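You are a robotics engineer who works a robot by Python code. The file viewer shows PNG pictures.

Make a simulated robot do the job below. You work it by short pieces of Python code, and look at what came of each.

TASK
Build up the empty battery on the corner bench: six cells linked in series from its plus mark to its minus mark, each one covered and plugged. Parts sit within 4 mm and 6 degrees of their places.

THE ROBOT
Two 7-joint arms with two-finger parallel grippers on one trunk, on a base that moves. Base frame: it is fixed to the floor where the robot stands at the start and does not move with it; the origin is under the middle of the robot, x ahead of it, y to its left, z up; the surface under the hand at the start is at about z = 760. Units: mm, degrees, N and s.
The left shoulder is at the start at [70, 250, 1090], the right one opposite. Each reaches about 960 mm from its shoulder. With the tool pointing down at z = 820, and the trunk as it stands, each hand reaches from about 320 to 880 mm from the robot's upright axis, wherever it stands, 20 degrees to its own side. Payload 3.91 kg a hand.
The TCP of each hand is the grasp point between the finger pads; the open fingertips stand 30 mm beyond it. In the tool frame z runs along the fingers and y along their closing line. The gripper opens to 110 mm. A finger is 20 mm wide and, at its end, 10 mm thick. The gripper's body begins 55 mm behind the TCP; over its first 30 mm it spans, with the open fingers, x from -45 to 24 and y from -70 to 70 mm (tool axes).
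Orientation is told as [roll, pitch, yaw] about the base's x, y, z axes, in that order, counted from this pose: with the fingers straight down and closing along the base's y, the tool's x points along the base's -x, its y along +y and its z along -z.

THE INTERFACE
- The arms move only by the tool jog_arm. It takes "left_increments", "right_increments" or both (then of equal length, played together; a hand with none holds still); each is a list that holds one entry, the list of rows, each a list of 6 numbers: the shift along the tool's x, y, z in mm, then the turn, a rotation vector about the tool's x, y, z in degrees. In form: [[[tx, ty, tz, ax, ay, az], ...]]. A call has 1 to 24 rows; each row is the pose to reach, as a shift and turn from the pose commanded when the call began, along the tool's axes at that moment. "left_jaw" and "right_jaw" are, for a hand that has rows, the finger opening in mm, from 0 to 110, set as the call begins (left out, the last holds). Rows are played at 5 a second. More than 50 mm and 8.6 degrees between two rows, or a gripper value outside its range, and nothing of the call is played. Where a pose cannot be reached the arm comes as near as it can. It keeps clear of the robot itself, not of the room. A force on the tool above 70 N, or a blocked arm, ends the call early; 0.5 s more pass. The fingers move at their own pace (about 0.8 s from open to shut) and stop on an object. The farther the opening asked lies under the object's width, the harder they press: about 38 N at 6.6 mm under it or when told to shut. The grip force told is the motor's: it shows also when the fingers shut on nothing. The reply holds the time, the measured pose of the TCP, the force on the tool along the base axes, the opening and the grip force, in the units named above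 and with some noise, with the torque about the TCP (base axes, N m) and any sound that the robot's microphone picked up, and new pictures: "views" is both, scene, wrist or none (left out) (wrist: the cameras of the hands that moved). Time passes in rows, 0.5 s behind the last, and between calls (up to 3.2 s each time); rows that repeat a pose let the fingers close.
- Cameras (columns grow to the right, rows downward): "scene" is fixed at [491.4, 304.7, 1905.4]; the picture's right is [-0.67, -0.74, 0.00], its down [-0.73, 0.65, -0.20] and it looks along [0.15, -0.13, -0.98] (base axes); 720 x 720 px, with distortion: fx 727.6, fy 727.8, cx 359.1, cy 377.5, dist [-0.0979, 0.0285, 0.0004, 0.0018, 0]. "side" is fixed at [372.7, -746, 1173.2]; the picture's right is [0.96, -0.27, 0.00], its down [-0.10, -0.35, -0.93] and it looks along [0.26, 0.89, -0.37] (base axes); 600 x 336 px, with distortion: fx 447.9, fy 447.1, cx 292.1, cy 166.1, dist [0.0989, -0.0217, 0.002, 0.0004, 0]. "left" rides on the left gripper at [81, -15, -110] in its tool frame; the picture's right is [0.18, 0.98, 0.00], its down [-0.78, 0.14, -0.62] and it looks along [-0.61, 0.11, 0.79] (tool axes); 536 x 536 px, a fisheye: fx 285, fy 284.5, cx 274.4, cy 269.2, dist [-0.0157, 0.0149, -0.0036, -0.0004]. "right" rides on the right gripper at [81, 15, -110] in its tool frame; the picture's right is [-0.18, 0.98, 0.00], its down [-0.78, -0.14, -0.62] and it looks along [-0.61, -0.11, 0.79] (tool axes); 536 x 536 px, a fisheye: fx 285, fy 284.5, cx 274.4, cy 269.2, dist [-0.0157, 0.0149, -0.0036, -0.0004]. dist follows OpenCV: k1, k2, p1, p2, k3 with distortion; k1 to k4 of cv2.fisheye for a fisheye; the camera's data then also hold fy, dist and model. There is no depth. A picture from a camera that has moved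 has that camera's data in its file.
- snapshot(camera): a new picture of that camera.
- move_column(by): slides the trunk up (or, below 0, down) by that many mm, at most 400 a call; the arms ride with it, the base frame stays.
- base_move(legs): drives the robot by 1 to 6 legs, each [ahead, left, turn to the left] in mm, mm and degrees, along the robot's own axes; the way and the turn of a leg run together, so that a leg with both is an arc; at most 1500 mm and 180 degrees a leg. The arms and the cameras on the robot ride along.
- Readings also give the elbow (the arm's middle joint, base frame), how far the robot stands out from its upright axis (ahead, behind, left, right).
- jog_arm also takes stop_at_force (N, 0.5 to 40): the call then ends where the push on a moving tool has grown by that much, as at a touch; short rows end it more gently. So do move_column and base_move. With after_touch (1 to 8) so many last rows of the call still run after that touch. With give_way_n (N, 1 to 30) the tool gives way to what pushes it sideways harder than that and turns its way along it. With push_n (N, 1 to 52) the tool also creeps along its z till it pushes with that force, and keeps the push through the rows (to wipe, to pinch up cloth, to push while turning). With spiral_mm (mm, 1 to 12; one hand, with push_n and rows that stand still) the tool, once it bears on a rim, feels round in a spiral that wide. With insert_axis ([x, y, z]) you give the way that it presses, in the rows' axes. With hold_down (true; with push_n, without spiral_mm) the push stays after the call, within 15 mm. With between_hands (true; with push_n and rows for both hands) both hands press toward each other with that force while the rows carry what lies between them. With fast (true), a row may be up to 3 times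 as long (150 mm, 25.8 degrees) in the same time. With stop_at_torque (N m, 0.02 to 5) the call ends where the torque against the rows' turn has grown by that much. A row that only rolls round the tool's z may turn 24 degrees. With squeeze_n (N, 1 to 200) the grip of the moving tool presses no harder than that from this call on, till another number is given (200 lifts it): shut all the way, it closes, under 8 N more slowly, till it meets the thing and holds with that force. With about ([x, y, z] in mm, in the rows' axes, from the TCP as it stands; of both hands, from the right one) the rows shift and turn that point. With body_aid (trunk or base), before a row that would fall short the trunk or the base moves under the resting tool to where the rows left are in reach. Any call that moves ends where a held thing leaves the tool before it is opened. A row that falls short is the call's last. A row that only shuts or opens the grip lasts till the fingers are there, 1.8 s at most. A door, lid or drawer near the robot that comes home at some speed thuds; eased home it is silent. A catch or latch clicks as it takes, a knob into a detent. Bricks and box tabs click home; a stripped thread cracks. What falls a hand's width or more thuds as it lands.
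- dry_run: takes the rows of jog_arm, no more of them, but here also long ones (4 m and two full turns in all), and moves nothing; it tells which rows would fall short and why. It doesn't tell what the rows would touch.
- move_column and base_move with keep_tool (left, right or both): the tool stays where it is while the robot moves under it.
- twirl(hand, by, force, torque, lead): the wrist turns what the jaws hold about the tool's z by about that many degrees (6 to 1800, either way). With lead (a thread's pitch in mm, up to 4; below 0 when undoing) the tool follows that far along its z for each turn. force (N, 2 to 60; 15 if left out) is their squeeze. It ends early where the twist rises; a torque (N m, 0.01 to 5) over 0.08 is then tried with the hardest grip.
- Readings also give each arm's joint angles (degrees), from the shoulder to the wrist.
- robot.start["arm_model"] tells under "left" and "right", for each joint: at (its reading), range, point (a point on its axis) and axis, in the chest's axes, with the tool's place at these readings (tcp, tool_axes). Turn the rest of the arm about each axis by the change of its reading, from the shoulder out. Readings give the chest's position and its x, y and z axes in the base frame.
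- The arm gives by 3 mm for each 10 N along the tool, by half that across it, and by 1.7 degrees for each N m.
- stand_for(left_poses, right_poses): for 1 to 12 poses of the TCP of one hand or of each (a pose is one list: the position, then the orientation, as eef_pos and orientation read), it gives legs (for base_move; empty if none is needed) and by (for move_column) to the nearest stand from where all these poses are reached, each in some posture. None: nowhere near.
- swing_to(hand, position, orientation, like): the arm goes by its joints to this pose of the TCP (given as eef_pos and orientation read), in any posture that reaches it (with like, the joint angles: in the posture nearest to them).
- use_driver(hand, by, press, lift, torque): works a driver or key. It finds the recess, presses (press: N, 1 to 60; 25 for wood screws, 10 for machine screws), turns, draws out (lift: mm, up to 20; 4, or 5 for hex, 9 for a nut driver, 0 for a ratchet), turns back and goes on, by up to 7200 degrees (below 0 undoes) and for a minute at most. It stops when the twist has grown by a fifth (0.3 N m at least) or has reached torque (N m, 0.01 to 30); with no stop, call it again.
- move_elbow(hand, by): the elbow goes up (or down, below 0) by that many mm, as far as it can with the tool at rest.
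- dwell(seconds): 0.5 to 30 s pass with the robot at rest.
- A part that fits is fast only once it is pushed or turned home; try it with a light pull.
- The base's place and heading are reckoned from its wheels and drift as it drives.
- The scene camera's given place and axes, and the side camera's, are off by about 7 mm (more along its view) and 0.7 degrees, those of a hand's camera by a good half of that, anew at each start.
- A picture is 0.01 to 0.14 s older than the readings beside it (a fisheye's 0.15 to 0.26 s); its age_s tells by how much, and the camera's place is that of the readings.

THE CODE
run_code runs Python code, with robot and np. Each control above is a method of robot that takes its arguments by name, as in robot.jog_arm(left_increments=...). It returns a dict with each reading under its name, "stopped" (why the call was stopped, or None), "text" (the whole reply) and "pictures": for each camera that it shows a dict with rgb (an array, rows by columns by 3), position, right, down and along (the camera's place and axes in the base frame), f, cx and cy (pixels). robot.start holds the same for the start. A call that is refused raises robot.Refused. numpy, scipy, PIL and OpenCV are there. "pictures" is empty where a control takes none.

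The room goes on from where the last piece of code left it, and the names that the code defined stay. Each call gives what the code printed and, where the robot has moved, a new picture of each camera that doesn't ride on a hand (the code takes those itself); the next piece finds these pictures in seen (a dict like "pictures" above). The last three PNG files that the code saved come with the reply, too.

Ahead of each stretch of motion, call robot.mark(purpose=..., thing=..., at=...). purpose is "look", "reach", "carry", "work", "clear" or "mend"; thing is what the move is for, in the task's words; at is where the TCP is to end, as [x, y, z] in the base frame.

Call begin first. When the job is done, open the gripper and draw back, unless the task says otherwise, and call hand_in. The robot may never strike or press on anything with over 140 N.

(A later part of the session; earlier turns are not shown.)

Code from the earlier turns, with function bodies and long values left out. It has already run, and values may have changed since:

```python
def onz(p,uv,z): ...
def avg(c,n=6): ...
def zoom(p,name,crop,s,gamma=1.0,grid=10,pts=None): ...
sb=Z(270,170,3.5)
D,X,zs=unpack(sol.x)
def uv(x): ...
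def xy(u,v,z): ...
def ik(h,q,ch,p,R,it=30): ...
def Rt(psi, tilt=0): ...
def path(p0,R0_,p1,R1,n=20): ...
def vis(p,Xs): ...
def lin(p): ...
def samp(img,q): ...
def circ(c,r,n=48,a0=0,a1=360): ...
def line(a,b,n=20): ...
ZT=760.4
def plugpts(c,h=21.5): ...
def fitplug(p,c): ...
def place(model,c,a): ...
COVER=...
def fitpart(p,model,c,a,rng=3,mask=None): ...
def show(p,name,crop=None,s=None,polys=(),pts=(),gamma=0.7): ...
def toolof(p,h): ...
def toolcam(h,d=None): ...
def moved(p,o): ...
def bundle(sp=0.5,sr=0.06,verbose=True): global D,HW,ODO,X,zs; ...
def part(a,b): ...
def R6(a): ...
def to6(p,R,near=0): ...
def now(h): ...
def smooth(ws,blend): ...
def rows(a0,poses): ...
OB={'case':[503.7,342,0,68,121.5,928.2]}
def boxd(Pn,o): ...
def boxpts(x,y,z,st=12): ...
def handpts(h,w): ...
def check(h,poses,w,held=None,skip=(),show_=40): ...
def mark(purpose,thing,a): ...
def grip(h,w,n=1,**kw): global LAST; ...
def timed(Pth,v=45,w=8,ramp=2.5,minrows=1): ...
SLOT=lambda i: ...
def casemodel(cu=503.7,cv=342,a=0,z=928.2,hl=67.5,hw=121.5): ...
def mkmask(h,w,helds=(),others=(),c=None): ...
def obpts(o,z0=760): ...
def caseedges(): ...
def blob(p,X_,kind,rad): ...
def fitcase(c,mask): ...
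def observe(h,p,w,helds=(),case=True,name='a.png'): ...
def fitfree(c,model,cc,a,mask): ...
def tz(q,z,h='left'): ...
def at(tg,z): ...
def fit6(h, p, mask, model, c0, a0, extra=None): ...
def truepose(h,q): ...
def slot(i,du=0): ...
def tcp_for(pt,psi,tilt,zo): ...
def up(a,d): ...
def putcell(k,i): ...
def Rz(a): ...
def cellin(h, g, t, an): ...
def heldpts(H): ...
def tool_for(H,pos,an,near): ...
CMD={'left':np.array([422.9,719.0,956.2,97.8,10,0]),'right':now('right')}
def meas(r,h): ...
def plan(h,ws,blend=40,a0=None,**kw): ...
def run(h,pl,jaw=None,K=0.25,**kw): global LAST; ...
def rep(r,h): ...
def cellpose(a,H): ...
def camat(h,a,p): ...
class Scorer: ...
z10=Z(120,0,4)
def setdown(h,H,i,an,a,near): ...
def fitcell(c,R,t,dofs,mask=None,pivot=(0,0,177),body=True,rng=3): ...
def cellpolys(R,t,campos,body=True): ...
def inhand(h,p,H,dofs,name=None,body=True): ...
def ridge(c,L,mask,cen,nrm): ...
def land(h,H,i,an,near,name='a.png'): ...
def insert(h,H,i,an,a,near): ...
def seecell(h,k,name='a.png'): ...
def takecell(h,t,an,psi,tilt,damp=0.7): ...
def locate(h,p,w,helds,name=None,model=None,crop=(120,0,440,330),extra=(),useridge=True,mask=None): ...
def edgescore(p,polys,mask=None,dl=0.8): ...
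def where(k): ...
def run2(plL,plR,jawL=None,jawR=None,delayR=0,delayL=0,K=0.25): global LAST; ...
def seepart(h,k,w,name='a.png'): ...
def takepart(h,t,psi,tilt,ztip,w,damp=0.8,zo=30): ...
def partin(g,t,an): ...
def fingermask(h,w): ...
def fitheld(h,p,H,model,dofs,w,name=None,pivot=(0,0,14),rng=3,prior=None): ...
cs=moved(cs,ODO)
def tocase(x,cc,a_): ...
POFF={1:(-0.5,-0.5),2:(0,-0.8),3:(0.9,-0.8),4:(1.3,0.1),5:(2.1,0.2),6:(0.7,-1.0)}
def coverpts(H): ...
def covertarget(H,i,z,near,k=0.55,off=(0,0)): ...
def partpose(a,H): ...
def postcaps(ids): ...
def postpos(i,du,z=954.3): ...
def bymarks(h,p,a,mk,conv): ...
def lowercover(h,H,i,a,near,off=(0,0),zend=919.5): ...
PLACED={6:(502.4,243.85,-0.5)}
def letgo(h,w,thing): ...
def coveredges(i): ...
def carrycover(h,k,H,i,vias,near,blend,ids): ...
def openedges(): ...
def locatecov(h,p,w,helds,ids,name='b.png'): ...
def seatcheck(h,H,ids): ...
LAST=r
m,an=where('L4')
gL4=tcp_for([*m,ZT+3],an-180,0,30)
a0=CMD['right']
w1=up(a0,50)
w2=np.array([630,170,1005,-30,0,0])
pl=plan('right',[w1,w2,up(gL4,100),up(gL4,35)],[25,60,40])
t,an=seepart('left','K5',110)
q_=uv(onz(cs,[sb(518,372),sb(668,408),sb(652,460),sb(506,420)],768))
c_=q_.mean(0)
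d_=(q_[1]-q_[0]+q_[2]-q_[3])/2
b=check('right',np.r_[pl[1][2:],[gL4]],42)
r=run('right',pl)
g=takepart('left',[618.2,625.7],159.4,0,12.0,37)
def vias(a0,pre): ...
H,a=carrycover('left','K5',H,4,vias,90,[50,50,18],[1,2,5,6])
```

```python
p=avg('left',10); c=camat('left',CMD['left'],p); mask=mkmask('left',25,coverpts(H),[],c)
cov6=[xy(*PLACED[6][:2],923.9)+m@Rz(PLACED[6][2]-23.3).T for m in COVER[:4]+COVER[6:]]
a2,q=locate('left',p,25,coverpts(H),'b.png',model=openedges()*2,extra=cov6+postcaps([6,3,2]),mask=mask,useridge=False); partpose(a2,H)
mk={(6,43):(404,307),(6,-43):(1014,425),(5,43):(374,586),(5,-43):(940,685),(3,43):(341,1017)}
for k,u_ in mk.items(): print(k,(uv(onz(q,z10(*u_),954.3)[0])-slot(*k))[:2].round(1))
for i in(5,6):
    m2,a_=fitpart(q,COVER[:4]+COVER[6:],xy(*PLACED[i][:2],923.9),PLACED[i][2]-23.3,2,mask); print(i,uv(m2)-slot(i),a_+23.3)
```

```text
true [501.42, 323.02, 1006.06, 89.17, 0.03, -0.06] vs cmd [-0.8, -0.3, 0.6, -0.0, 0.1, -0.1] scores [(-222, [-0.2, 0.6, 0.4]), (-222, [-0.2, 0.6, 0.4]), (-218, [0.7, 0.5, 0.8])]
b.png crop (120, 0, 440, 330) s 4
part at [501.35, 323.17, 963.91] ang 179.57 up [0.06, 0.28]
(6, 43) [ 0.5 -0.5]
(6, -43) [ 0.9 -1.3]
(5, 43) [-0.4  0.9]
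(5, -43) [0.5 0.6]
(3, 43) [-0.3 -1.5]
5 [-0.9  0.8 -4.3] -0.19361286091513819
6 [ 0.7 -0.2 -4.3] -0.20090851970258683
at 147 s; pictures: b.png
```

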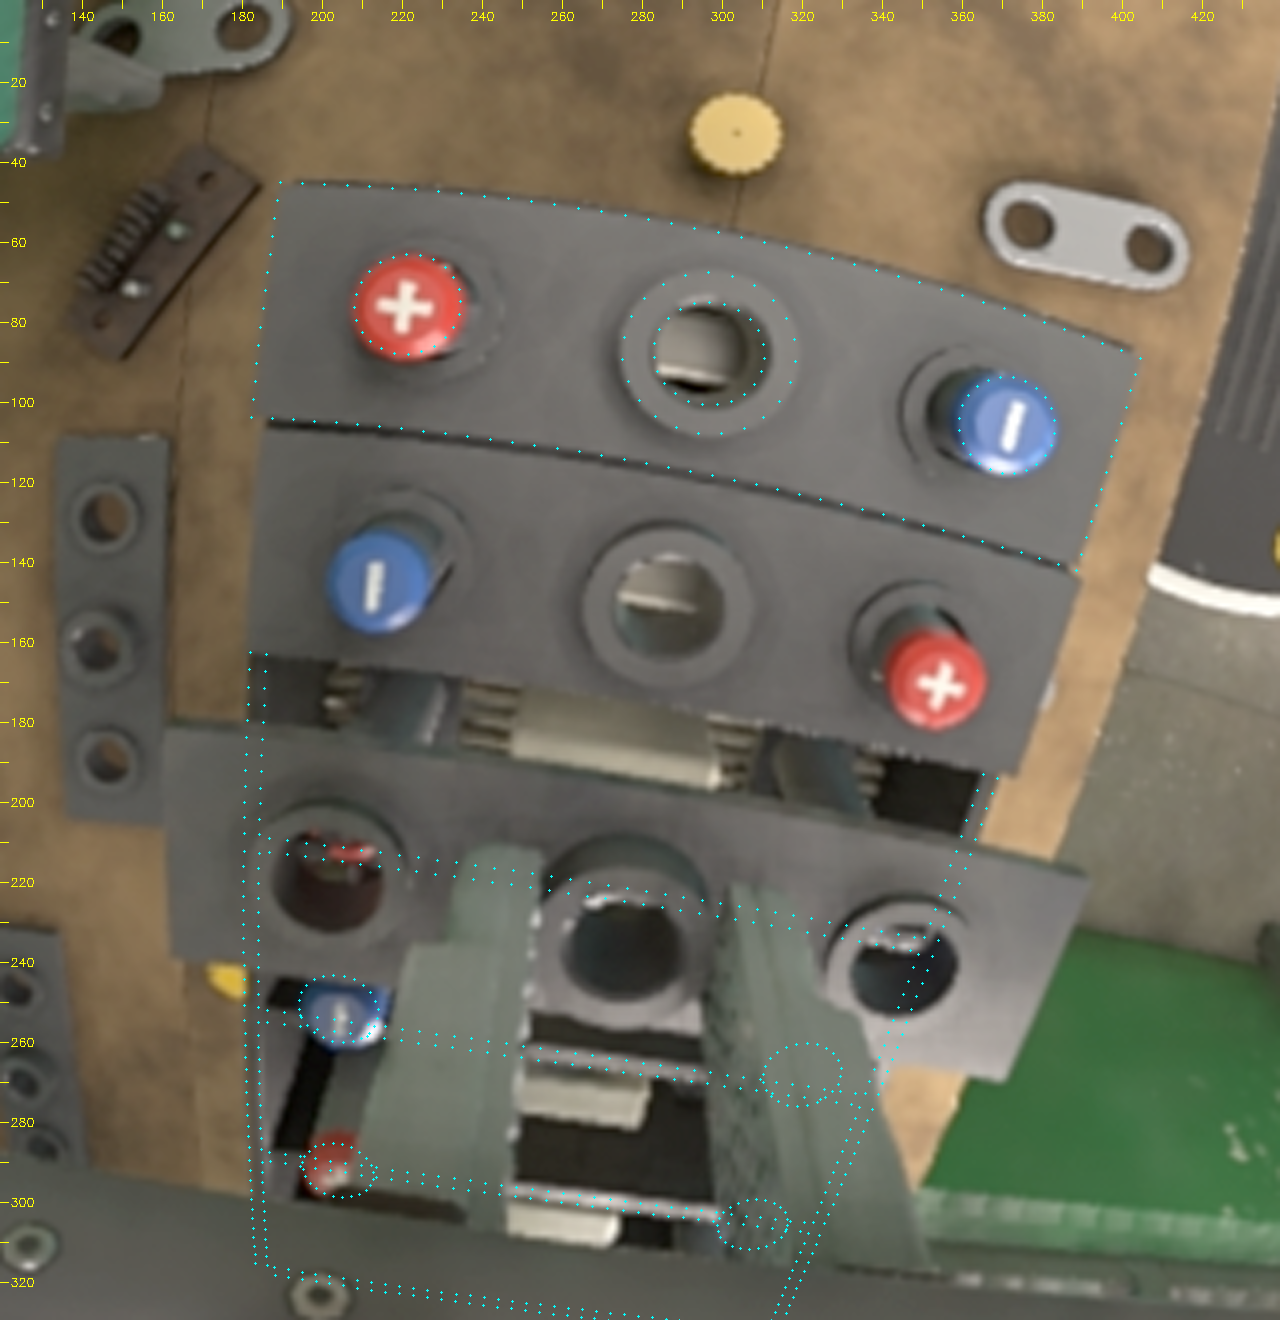

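```python
POFF[5]=(0.4,0.7); POFF[6]=(0.8,-0.9); PLACED[5]=(501.3,284.8,-0.3); PLACED[6]=(502.2,243.8,-0.3)
def coveredges(i):
    u_,v_,an_=PLACED[i]; R=Rz(an_-23.3); c0=xy(u_,v_,923.9)
    return [c0+m@R.T for m in COVER[2:4]+COVER[6:]]
a=a2+[0.4,-0.1,0.1,-0.15,0,0]
r=lowercover('left',H,4,a,90,off=(-0.4,0.75))
t,a=seatcheck('left',H,[3,5,6])
```

```text
left t 150.1 | at [502.1, 325.8, 974.6, 89.2, 0.4, 0.0] | F [ 0.2 -0.5  0.6] open 24.8 grip 38.2 elbow [ 305.  635. 1198.] q [85, 62, -93, 123, -96, 86, -29]
    ["stopped in row 11 (left hand): the force on the tool changed by as much as was asked; the commanded pose now lies on the row's line, as far along as the tool got"]
    miss [-0.5, 0.2, 12.7, 0.1, 0.1, 0.1]
held {0: 0.34, 1: 0.52, 2: 1.04, 3: -0.01, 5: -0.22} origin in tool [0.38, 0.37, 41.1]
true [503.52, 325.28, 972.38, 88.92, 0.49, -0.0] vs cmd [1.0, 0.7, -1.9, -0.2, 0.3, 0.0] scores [(-271, [1.3, 0.6, -1.9]), (-271, [1.3, 0.6, -1.9]), (-271, [1.3, 0.6, -1.9])]
b.png crop (120, 0, 440, 330) s 4
part at [503.15, 325.26, 931.28] ang 179.10 up [-0.0, -0.19]
at 150 s; pictures: scene, side, b.png, c.png
```

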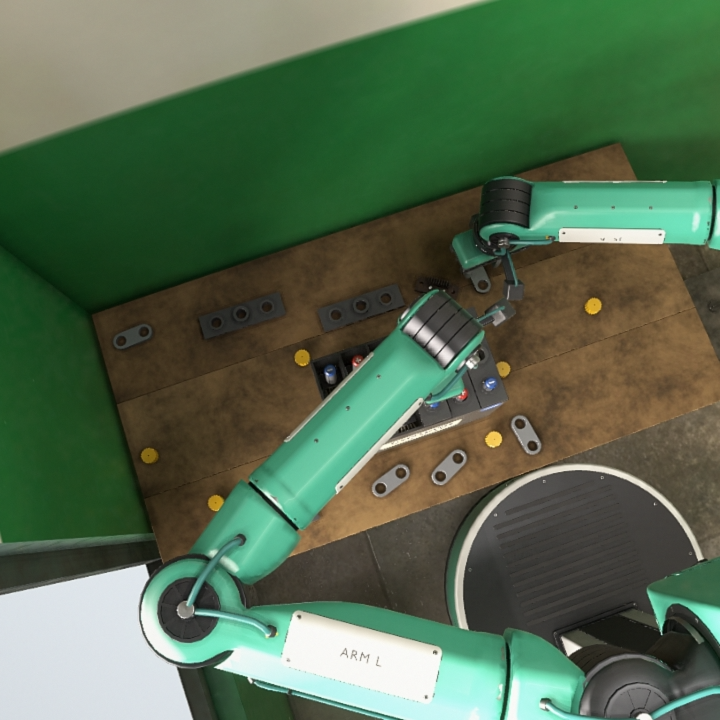

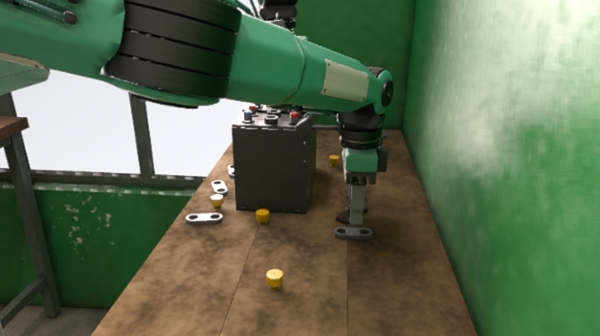

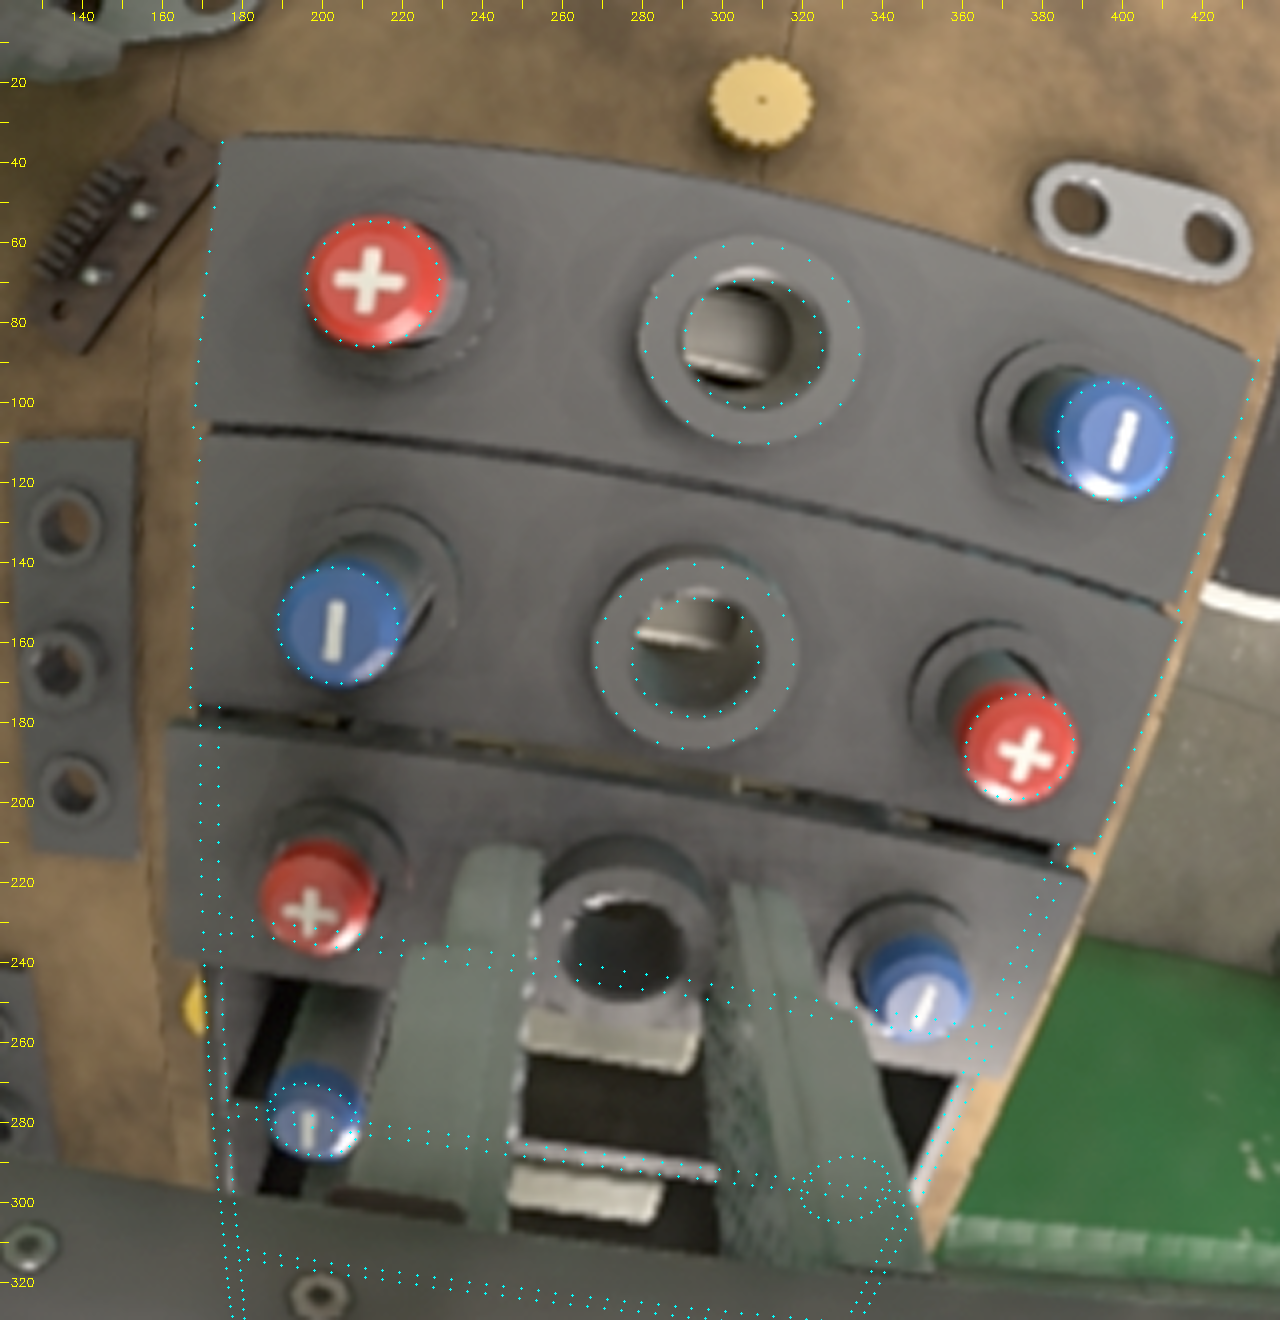

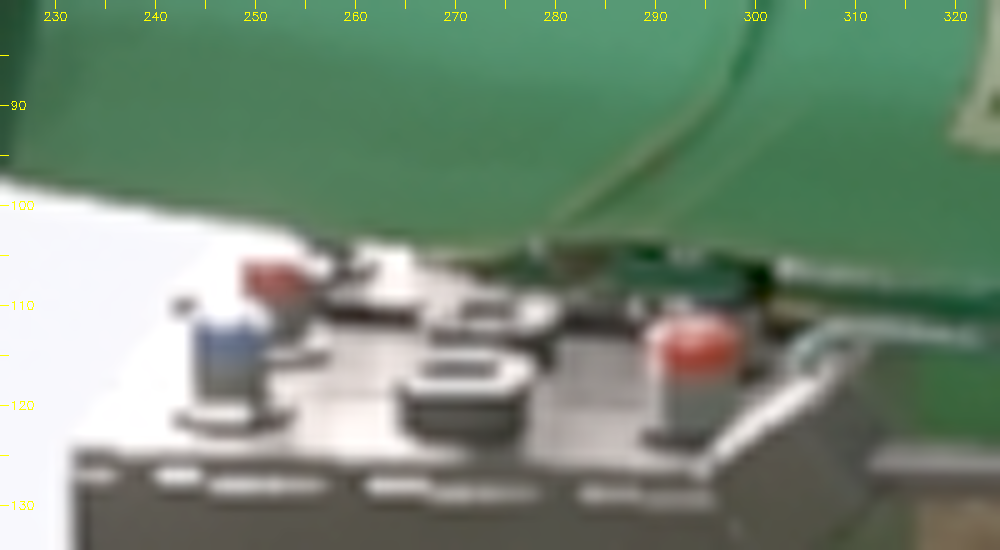

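```python
CMD['left']=a.copy(); tg=a+[-1.0,-0.7,0,0.35,0,0]
mark('mend','cover',up(tg,-7))
r=run('left',plan('left',[up(tg,-0.8),up(tg,-11)],0.4,v=2,ramp=1),K=0,stop_at_force=9)
t,a=seatcheck('left',H,[3,5,6])
```

```text
left t 151.7 | at [501.1, 323.7, 971.1, 89.6, 0.1, 0.1] | F [ 1.8 -2.2 -1.9] open 24.8 grip 37.7 elbow [ 305.  636. 1200.] q [85, 62, -93, 123, -96, 85, -28]
    ["stopped in row 5 (left hand): the force on the tool changed by as much as was asked; the commanded pose now lies on the row's line, as far along as the tool got"]
    miss [-0.3, -1.2, 10.2, 0.3, -0.4, 0.1]
held {0: -0.09, 1: 0.07, 2: -0.43, 3: -0.34, 5: -0.38} origin in tool [-0.14, -0.06, 42.58]
true [502.92, 323.91, 970.17, 89.49, 0.45, -0.05] vs cmd [0.4, -0.7, -1.4, 0.2, -0.0, -0.0] scores [(-267, [0.5, -0.1, -1.4]), (-266, [0.8, -0.1, -1.3]), (-266, [0.8, -0.2, -1.2])]
b.png crop (120, 0, 440, 330) s 4
part at [502.95, 324.38, 927.59] ang 179.51 up [0.05, -0.47]
at 152 s; pictures: scene, side, b.png, c.png
```

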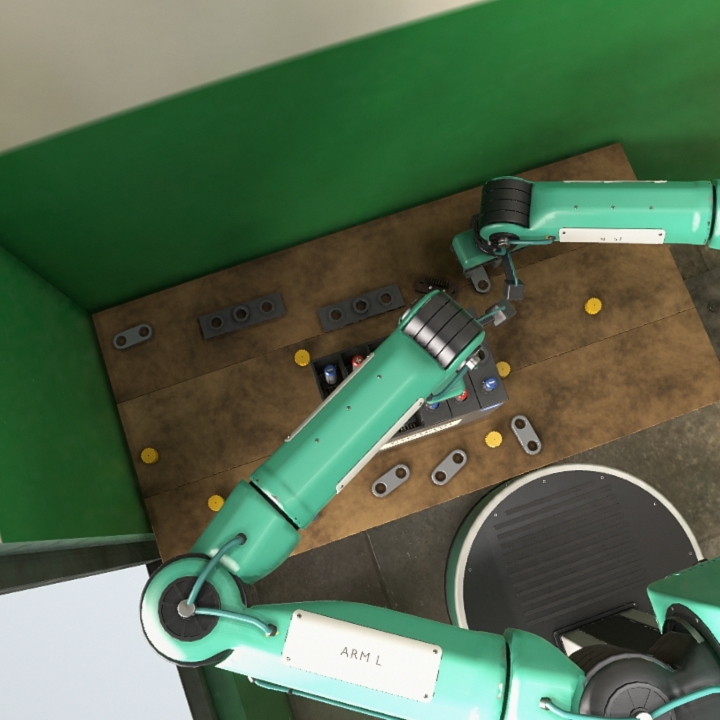

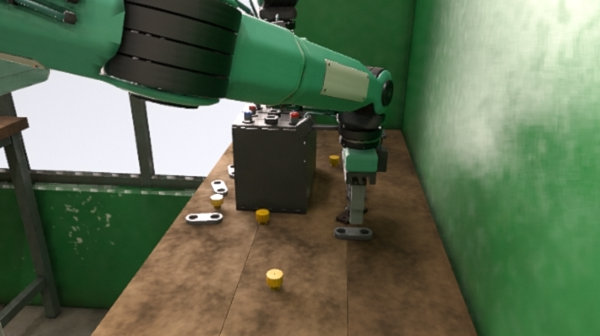

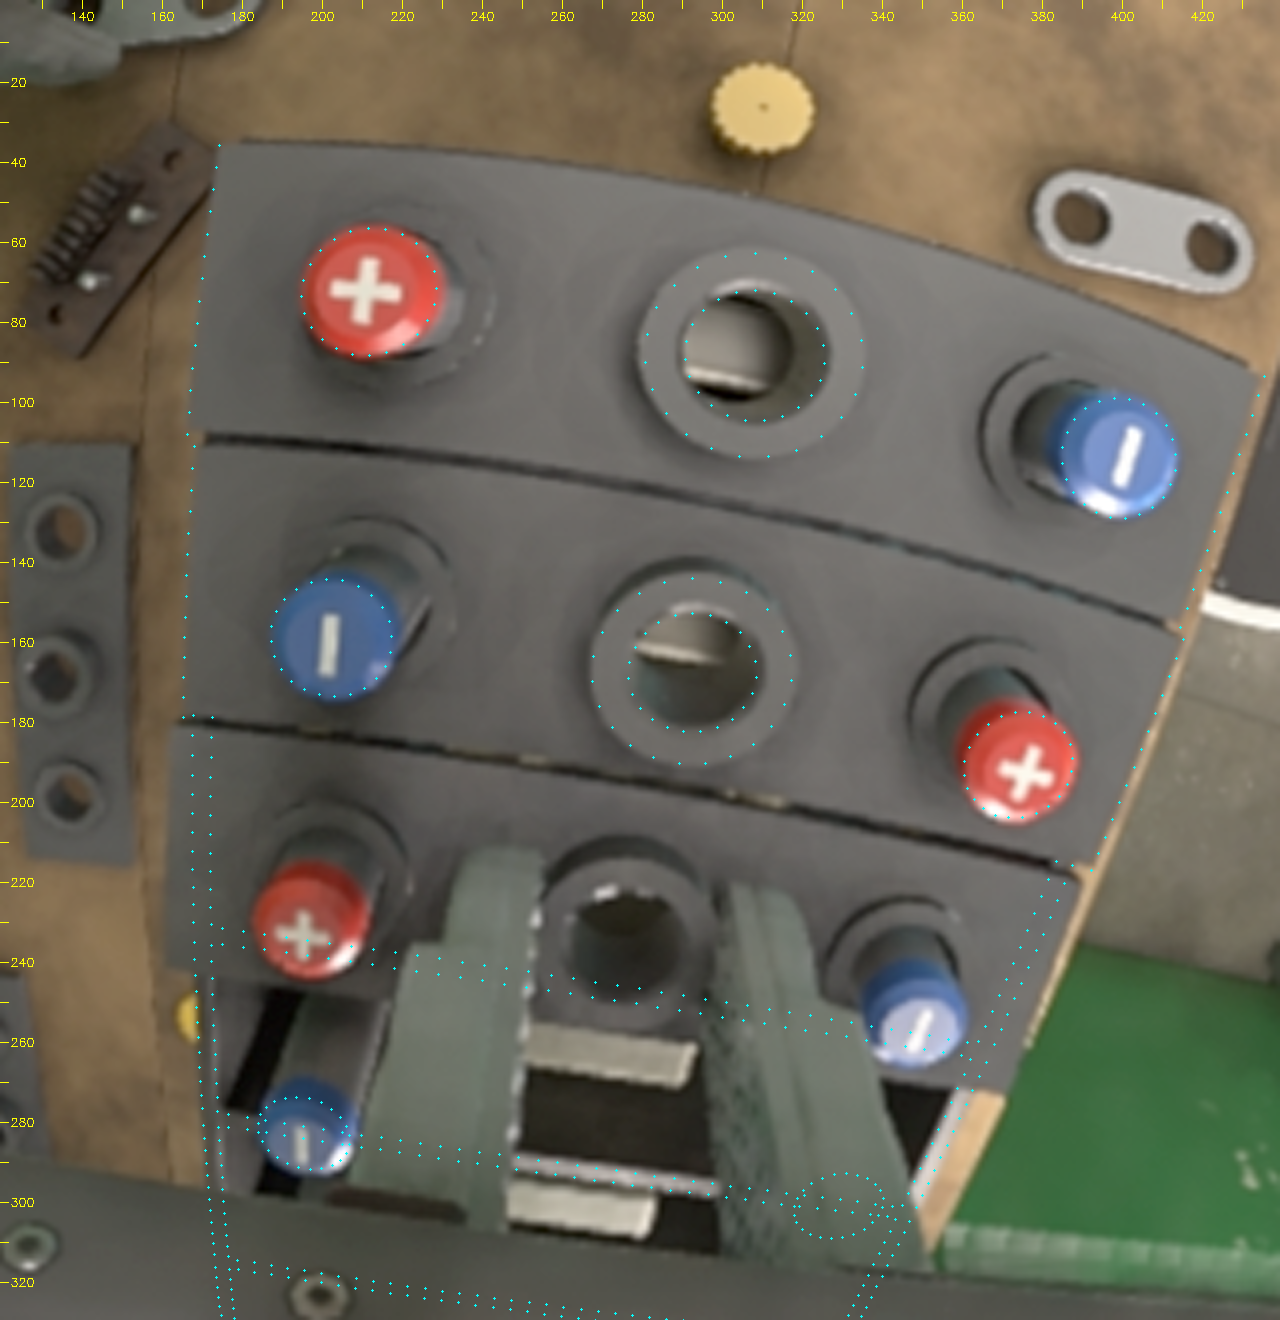

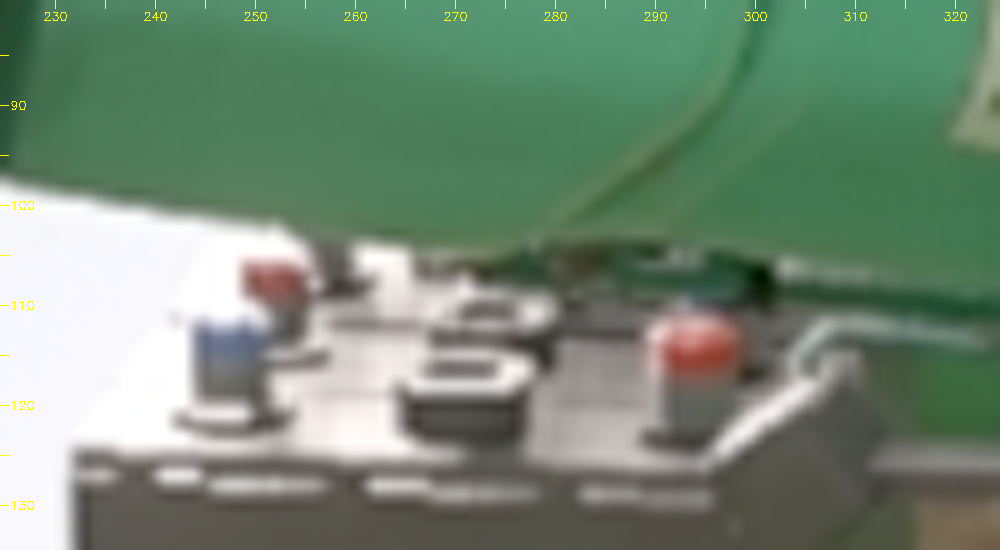

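```python
import inspect
names=['plan','run','run2','grip','letgo','mark','up','tcp_for','check','where','seepart','takepart','partin','fitheld','coverpts','tool_for','covertarget','carrycover','lowercover','seatcheck','locatecov','locate','postcaps','postpos','partpose','now','meas','camat','show','zoom','avg','fitplug']
p=avg('left',8); zoom(p,'a.png',(120,0,440,330),4,0.7)
zoom(avg('side',8),'c.png',(225,80,325,135),10,0.6,5)
zoom(avg('scene',6),'b.png',(0,0,720,720),2,0.8,50)
print(LAST['text'][:1500] if isinstance(LAST,dict) else LAST)
print({k:np.round(v,1).tolist() for k,v in OB.items()})
print({k:np.round(uv(v),1).tolist() if len(v)==3 else v for k,v in X.items()})
```

```text
time: 151.7
left_eef_pos: [590.1, 97.6, 972.0]
left_orientation: [0.0, 0.0, 66.2]
left_force: [0.8, -2.7, -1.9]
left_torque: [-0.08, 0.0, -0.1]
left_opening: 24.8
left_gripper_force: 37.7
left_joint angles: [84.7, 61.7, -92.7, 123.1, -96.5, 85.2, -28.2]
left_elbow: [532.2, 463.8, 1199.7]
right_eef_pos: [666.7, -118.8, 828.8]
right_orientation: [-0.1, 0.0, -19.9]
right_force: [0.3, -0.4, 0.2]
right_torque: [-0.01, 0.0, -0.02]
right_opening: 36.9
right_gripper_force: 0.1
right_joint angles: [77.6, -4.2, -102.5, 58.2, -94.9, 73.7, -119.5]
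right_elbow: [381.2, -335.3, 1127.2]
left joints allow a turn about the tool's z of: [140.0, -200.0]
trunk travel left (down, up): [-653.0, 287.0]
robot x, y, heading: [45.3, 33.6, -23.7]
stands out: [684.0, 290.0, 666.0, 312.0]
chest position: [48.4, 32.8, 1217.6]
chest axes: [[0.9156, -0.4021, -0.0043], [0.4021, 0.9156, -0.0015], [0.0045, -0.0004, 1.0]]
stopped in row 5 (left hand): the force on the tool changed by as much as was asked; the commanded pose now lies on the row's line, as far along as the tool got
{'case': [503.7, 342.0, 0.0, 68.0, 121.5, 928.2], 'Ap': [501.4, 244.0, -0.5, 51.0, 8.0, 954.5], 'Bp': [502.1, 324.0, -0.5, 51.0, 8.0, 954.5], 'Cp': [501.8, 284.0, -0.5, 51.0, 8.0, 954.5], 'Dp': [503.2, 444.0, -0.5, 51.0, 8.0, 954.5], 'Ep': [502.5, 364.0, -0.5, 51.0, 8.0, 954.5], 'Fp': [502.8, 404.0, -0.5, 51.0, 8.0, 954.5], 'stray': [657.2, 226.1, -123.6, 36.9, 13.0, 782.0]}
{'Ab': [668.2, 9.4, 943.4], 'Ar': [668.5, 95.4, 943.4], 'Bb': [728.2, 265.8, 943.4], 'Br': [731.3, 179.3, 943.4], 'Cb': [744.2, 341.3, 943.4], 'Cr': [742.0, 427.5, 943.4], 'Db': [680.8, 747.2, 943.4], 'Dr': [595.2, 747.8, 943.4], 'Eb': [511.2, 565.4, 943.4], 'Er': [502.8, 651.2, 943.4], 'Fb': [379.9, 715.8, 943.4], 'Fr': [465.2, 727.2, 943.4], 'G1': [546.3, -5.3, 781.4], 'G2': [495.0, 175.9, 781.4], 'G3': [394.5, 228.5, 781.4], 'G4': [615.1, 472.2, 781.4], 'G5': [542.7, 749.9, 781.4], 'G6': [438.6, 669.8, 781.4], 'K1a': [425.5, 98.9, 773.1], 'K1b': [459.4, 19.4, 773.1], 'K1m': [442.9, 59.0, 779.5], 'K2a': [575.8, 148.0, 773.1], 'K2b': [576.1, 62.2, 773.1], 'K2m': [576.3, 105.0, 779.5], 'K3a': [666.1, 399.0, 773.1], 'K3b': [666.2, 313.3, 773.1], 'K3m': [666.2, 356.1, 779.5], 'K4a': [716.8, 587.8, 773.1], 'K4b': [715.6, 501.1, 773.1], 'K4m': [715.9, 544.3, 779.5], 'K5a': [634.6, 666.0, 773.1],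 'K5b': [604.3, 585.1, 773.1], 'K5m': [619.5, 625.5, 779.5], 'K6a': [379.2, 637.9, 773.1], 'K6b': [383.7, 552.1, 773.1], 'K6m': [381.3, 595.3, 779.5], 'L1a': [404.7, 177.3, 766.8], 'L1b': [365.0, 170.8, 766.8], 'L2a': [367.2, 326.4, 766.8], 'L2b': [385.2, 290.4, 766.8], 'L3a': [380.0, 421.3, 766.8], 'L3b': [392.4, 383.2, 766.8], 'L4a': [679.3, 155.1, 766.8], 'L4b': [639.6, 152.9, 766.8], 'L5a': [739.0, 747.3, 766.8], 'L5b': [742.8, 706.2, 766.8], 'bBR': [570.8, 220.4, 760.8], 'bFL': [435.3, 464.8, 760.8], 'bFR': [434.6, 220.9, 760.8], 'tBL': [570.9, 463.6, 928.5], 'tBR': [570.1, 221.5, 928.5], 'tFL': [436.8, 464.1, 928.5], 'tFR': [434.8, 222.4, 928.5]}
at 152 s; pictures: a.png, c.png, b.png
```

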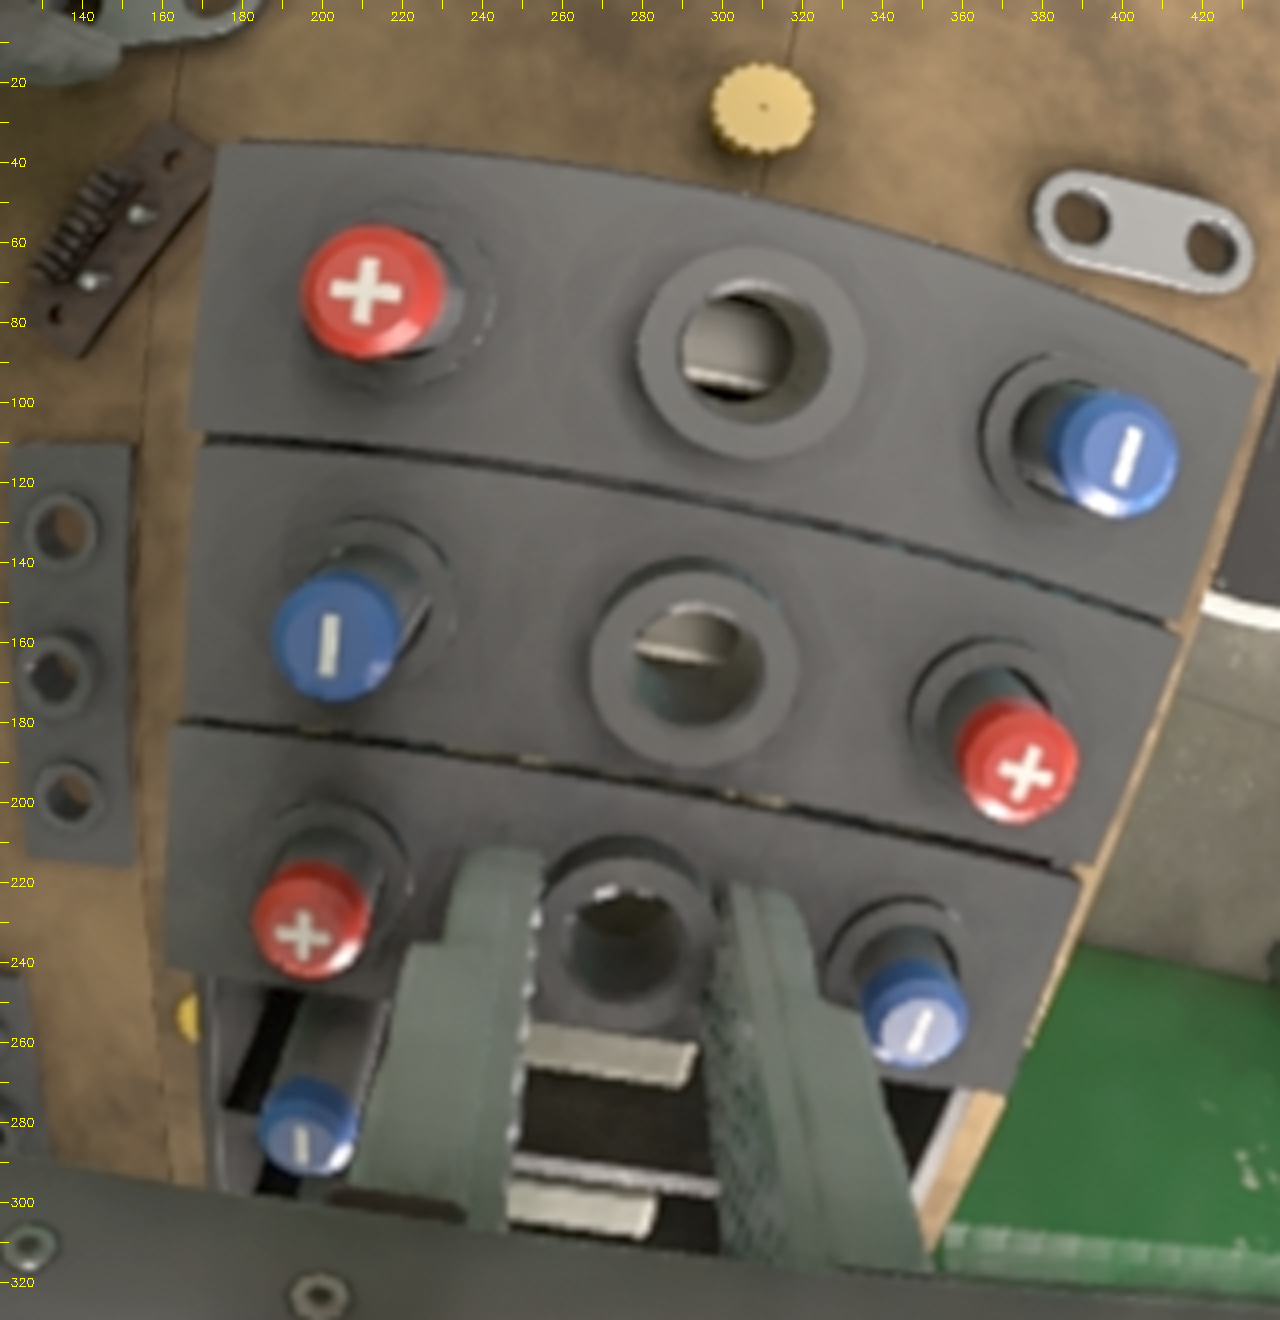

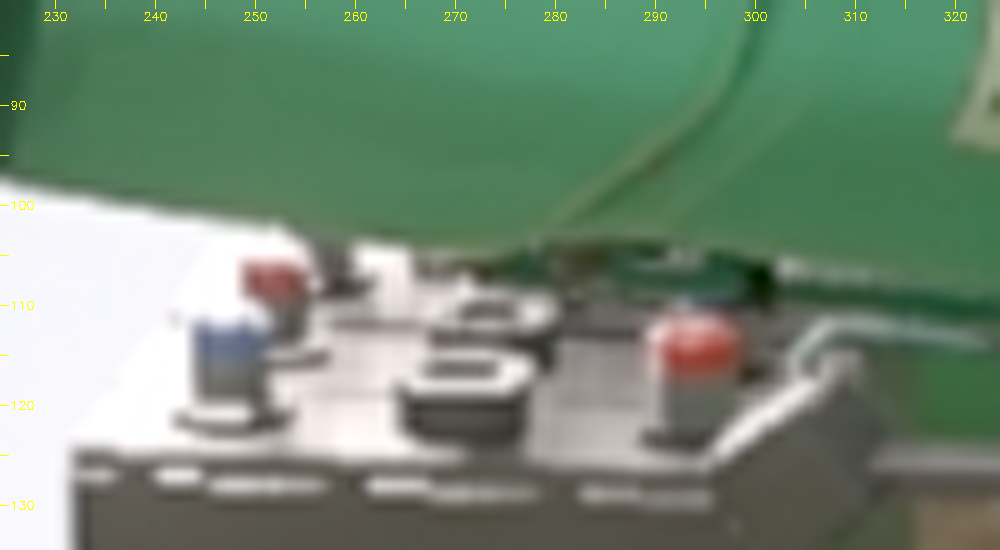

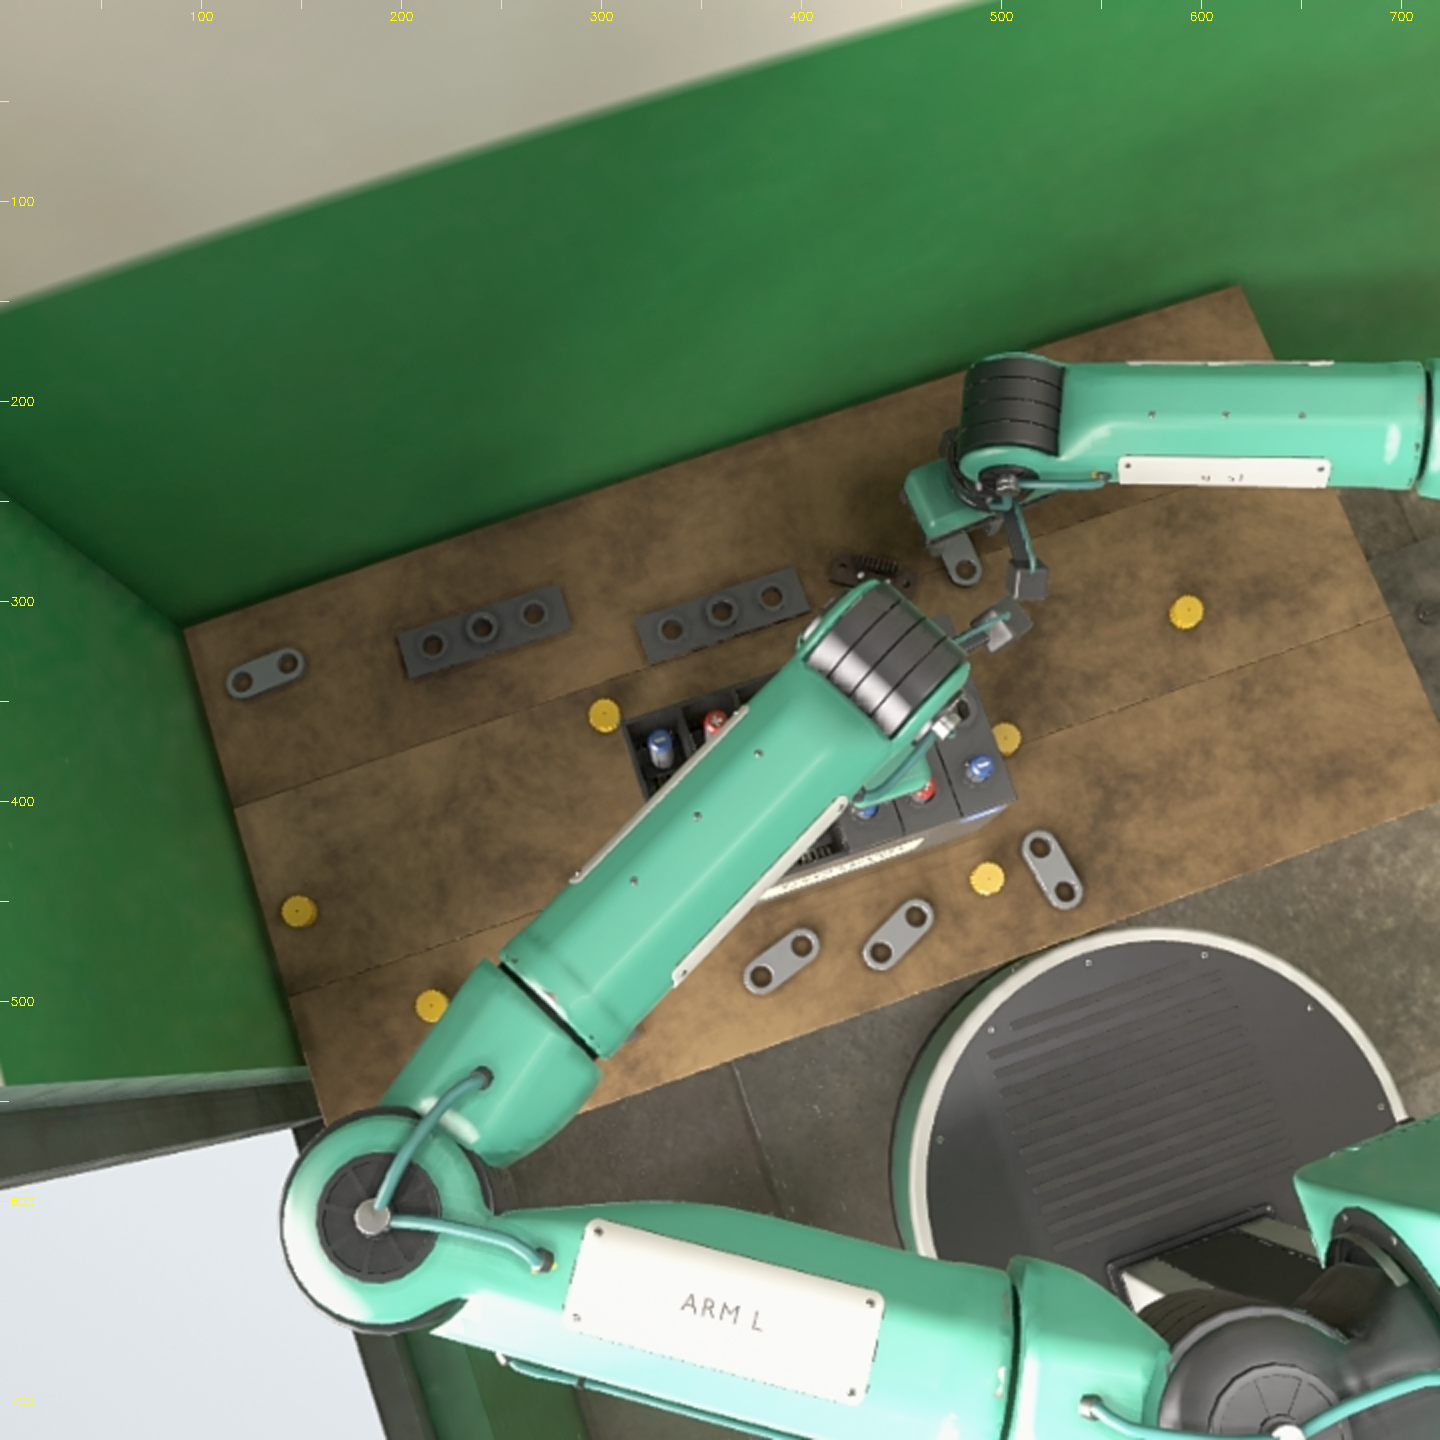

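```python
h='left'; CMD[h]=a.copy()
mark('carry','cover',up(a,-4))
P_=np.array([a+[du,dv,0,0,0,0] for du,dv in((-.6,.1),(-1.1,.2),(-1.5,.3),(-1.7,.3),(-1.7,.3))])
r=run(h,(a.copy(),P_),K=0,push_n=6)
print(r['text'][-500:])
CMD[h][2]=meas(r,h)[2]
t,a=seatcheck(h,H,[3,5,6])
```

```text
left t 152.8 | at [501.0, 323.6, 972.4, 89.7, 0.1, 0.3] | F [ 3.9 -5.2  4.1] open 24.8 grip 38.1 elbow [ 305.  635. 1198.] q [85, 62, -93, 123, -97, 85, -28]
    miss [0.7, -0.9, 2.0, 0.1, -0.5, 0.3]
t_torque: [0.0, -0.01, -0.01]
right_opening: 36.9
right_gripper_force: 0.0
right_joint angles: [77.5, -4.3, -102.5, 58.1, -94.9, 73.7, -119.5]
right_elbow: [381.2, -335.3, 1127.2]
left joints allow a turn about the tool's z of: [140.0, -200.0]
trunk travel left (down, up): [-653.0, 287.0]
robot x, y, heading: [45.3, 33.6, -23.7]
stands out: [684.0, 290.0, 666.0, 313.0]
chest position: [48.7, 32.3, 1218.1]
chest axes: [[0.9155, -0.4022, -0.0043], [0.4022, 0.9155, -0.0009], [0.0043, -0.0009, 1.0]]
held {0: -0.3, 1: 0.09, 2: -0.26, 3: -0.85, 5: -0.42} origin in tool [-0.25, -0.26, 42.41]
true [502.64, 323.85, 970.05, 89.45, 0.47, 0.07] vs cmd [1.4, -0.4, -2.1, -0.0, 0.0, 0.1] scores [(-264, [1.0, 0.1, -2.1]), (-264, [1.0, 0.1, -2.1]), (-264, [1.0, 0.1, -2.1])]
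b.png crop (120, 0, 440, 330) s 4
part at [502.96, 324.44, 927.64] ang 179.42 up [-0.08, -1.0]
at 153 s; pictures: scene, side, b.png, c.png
```

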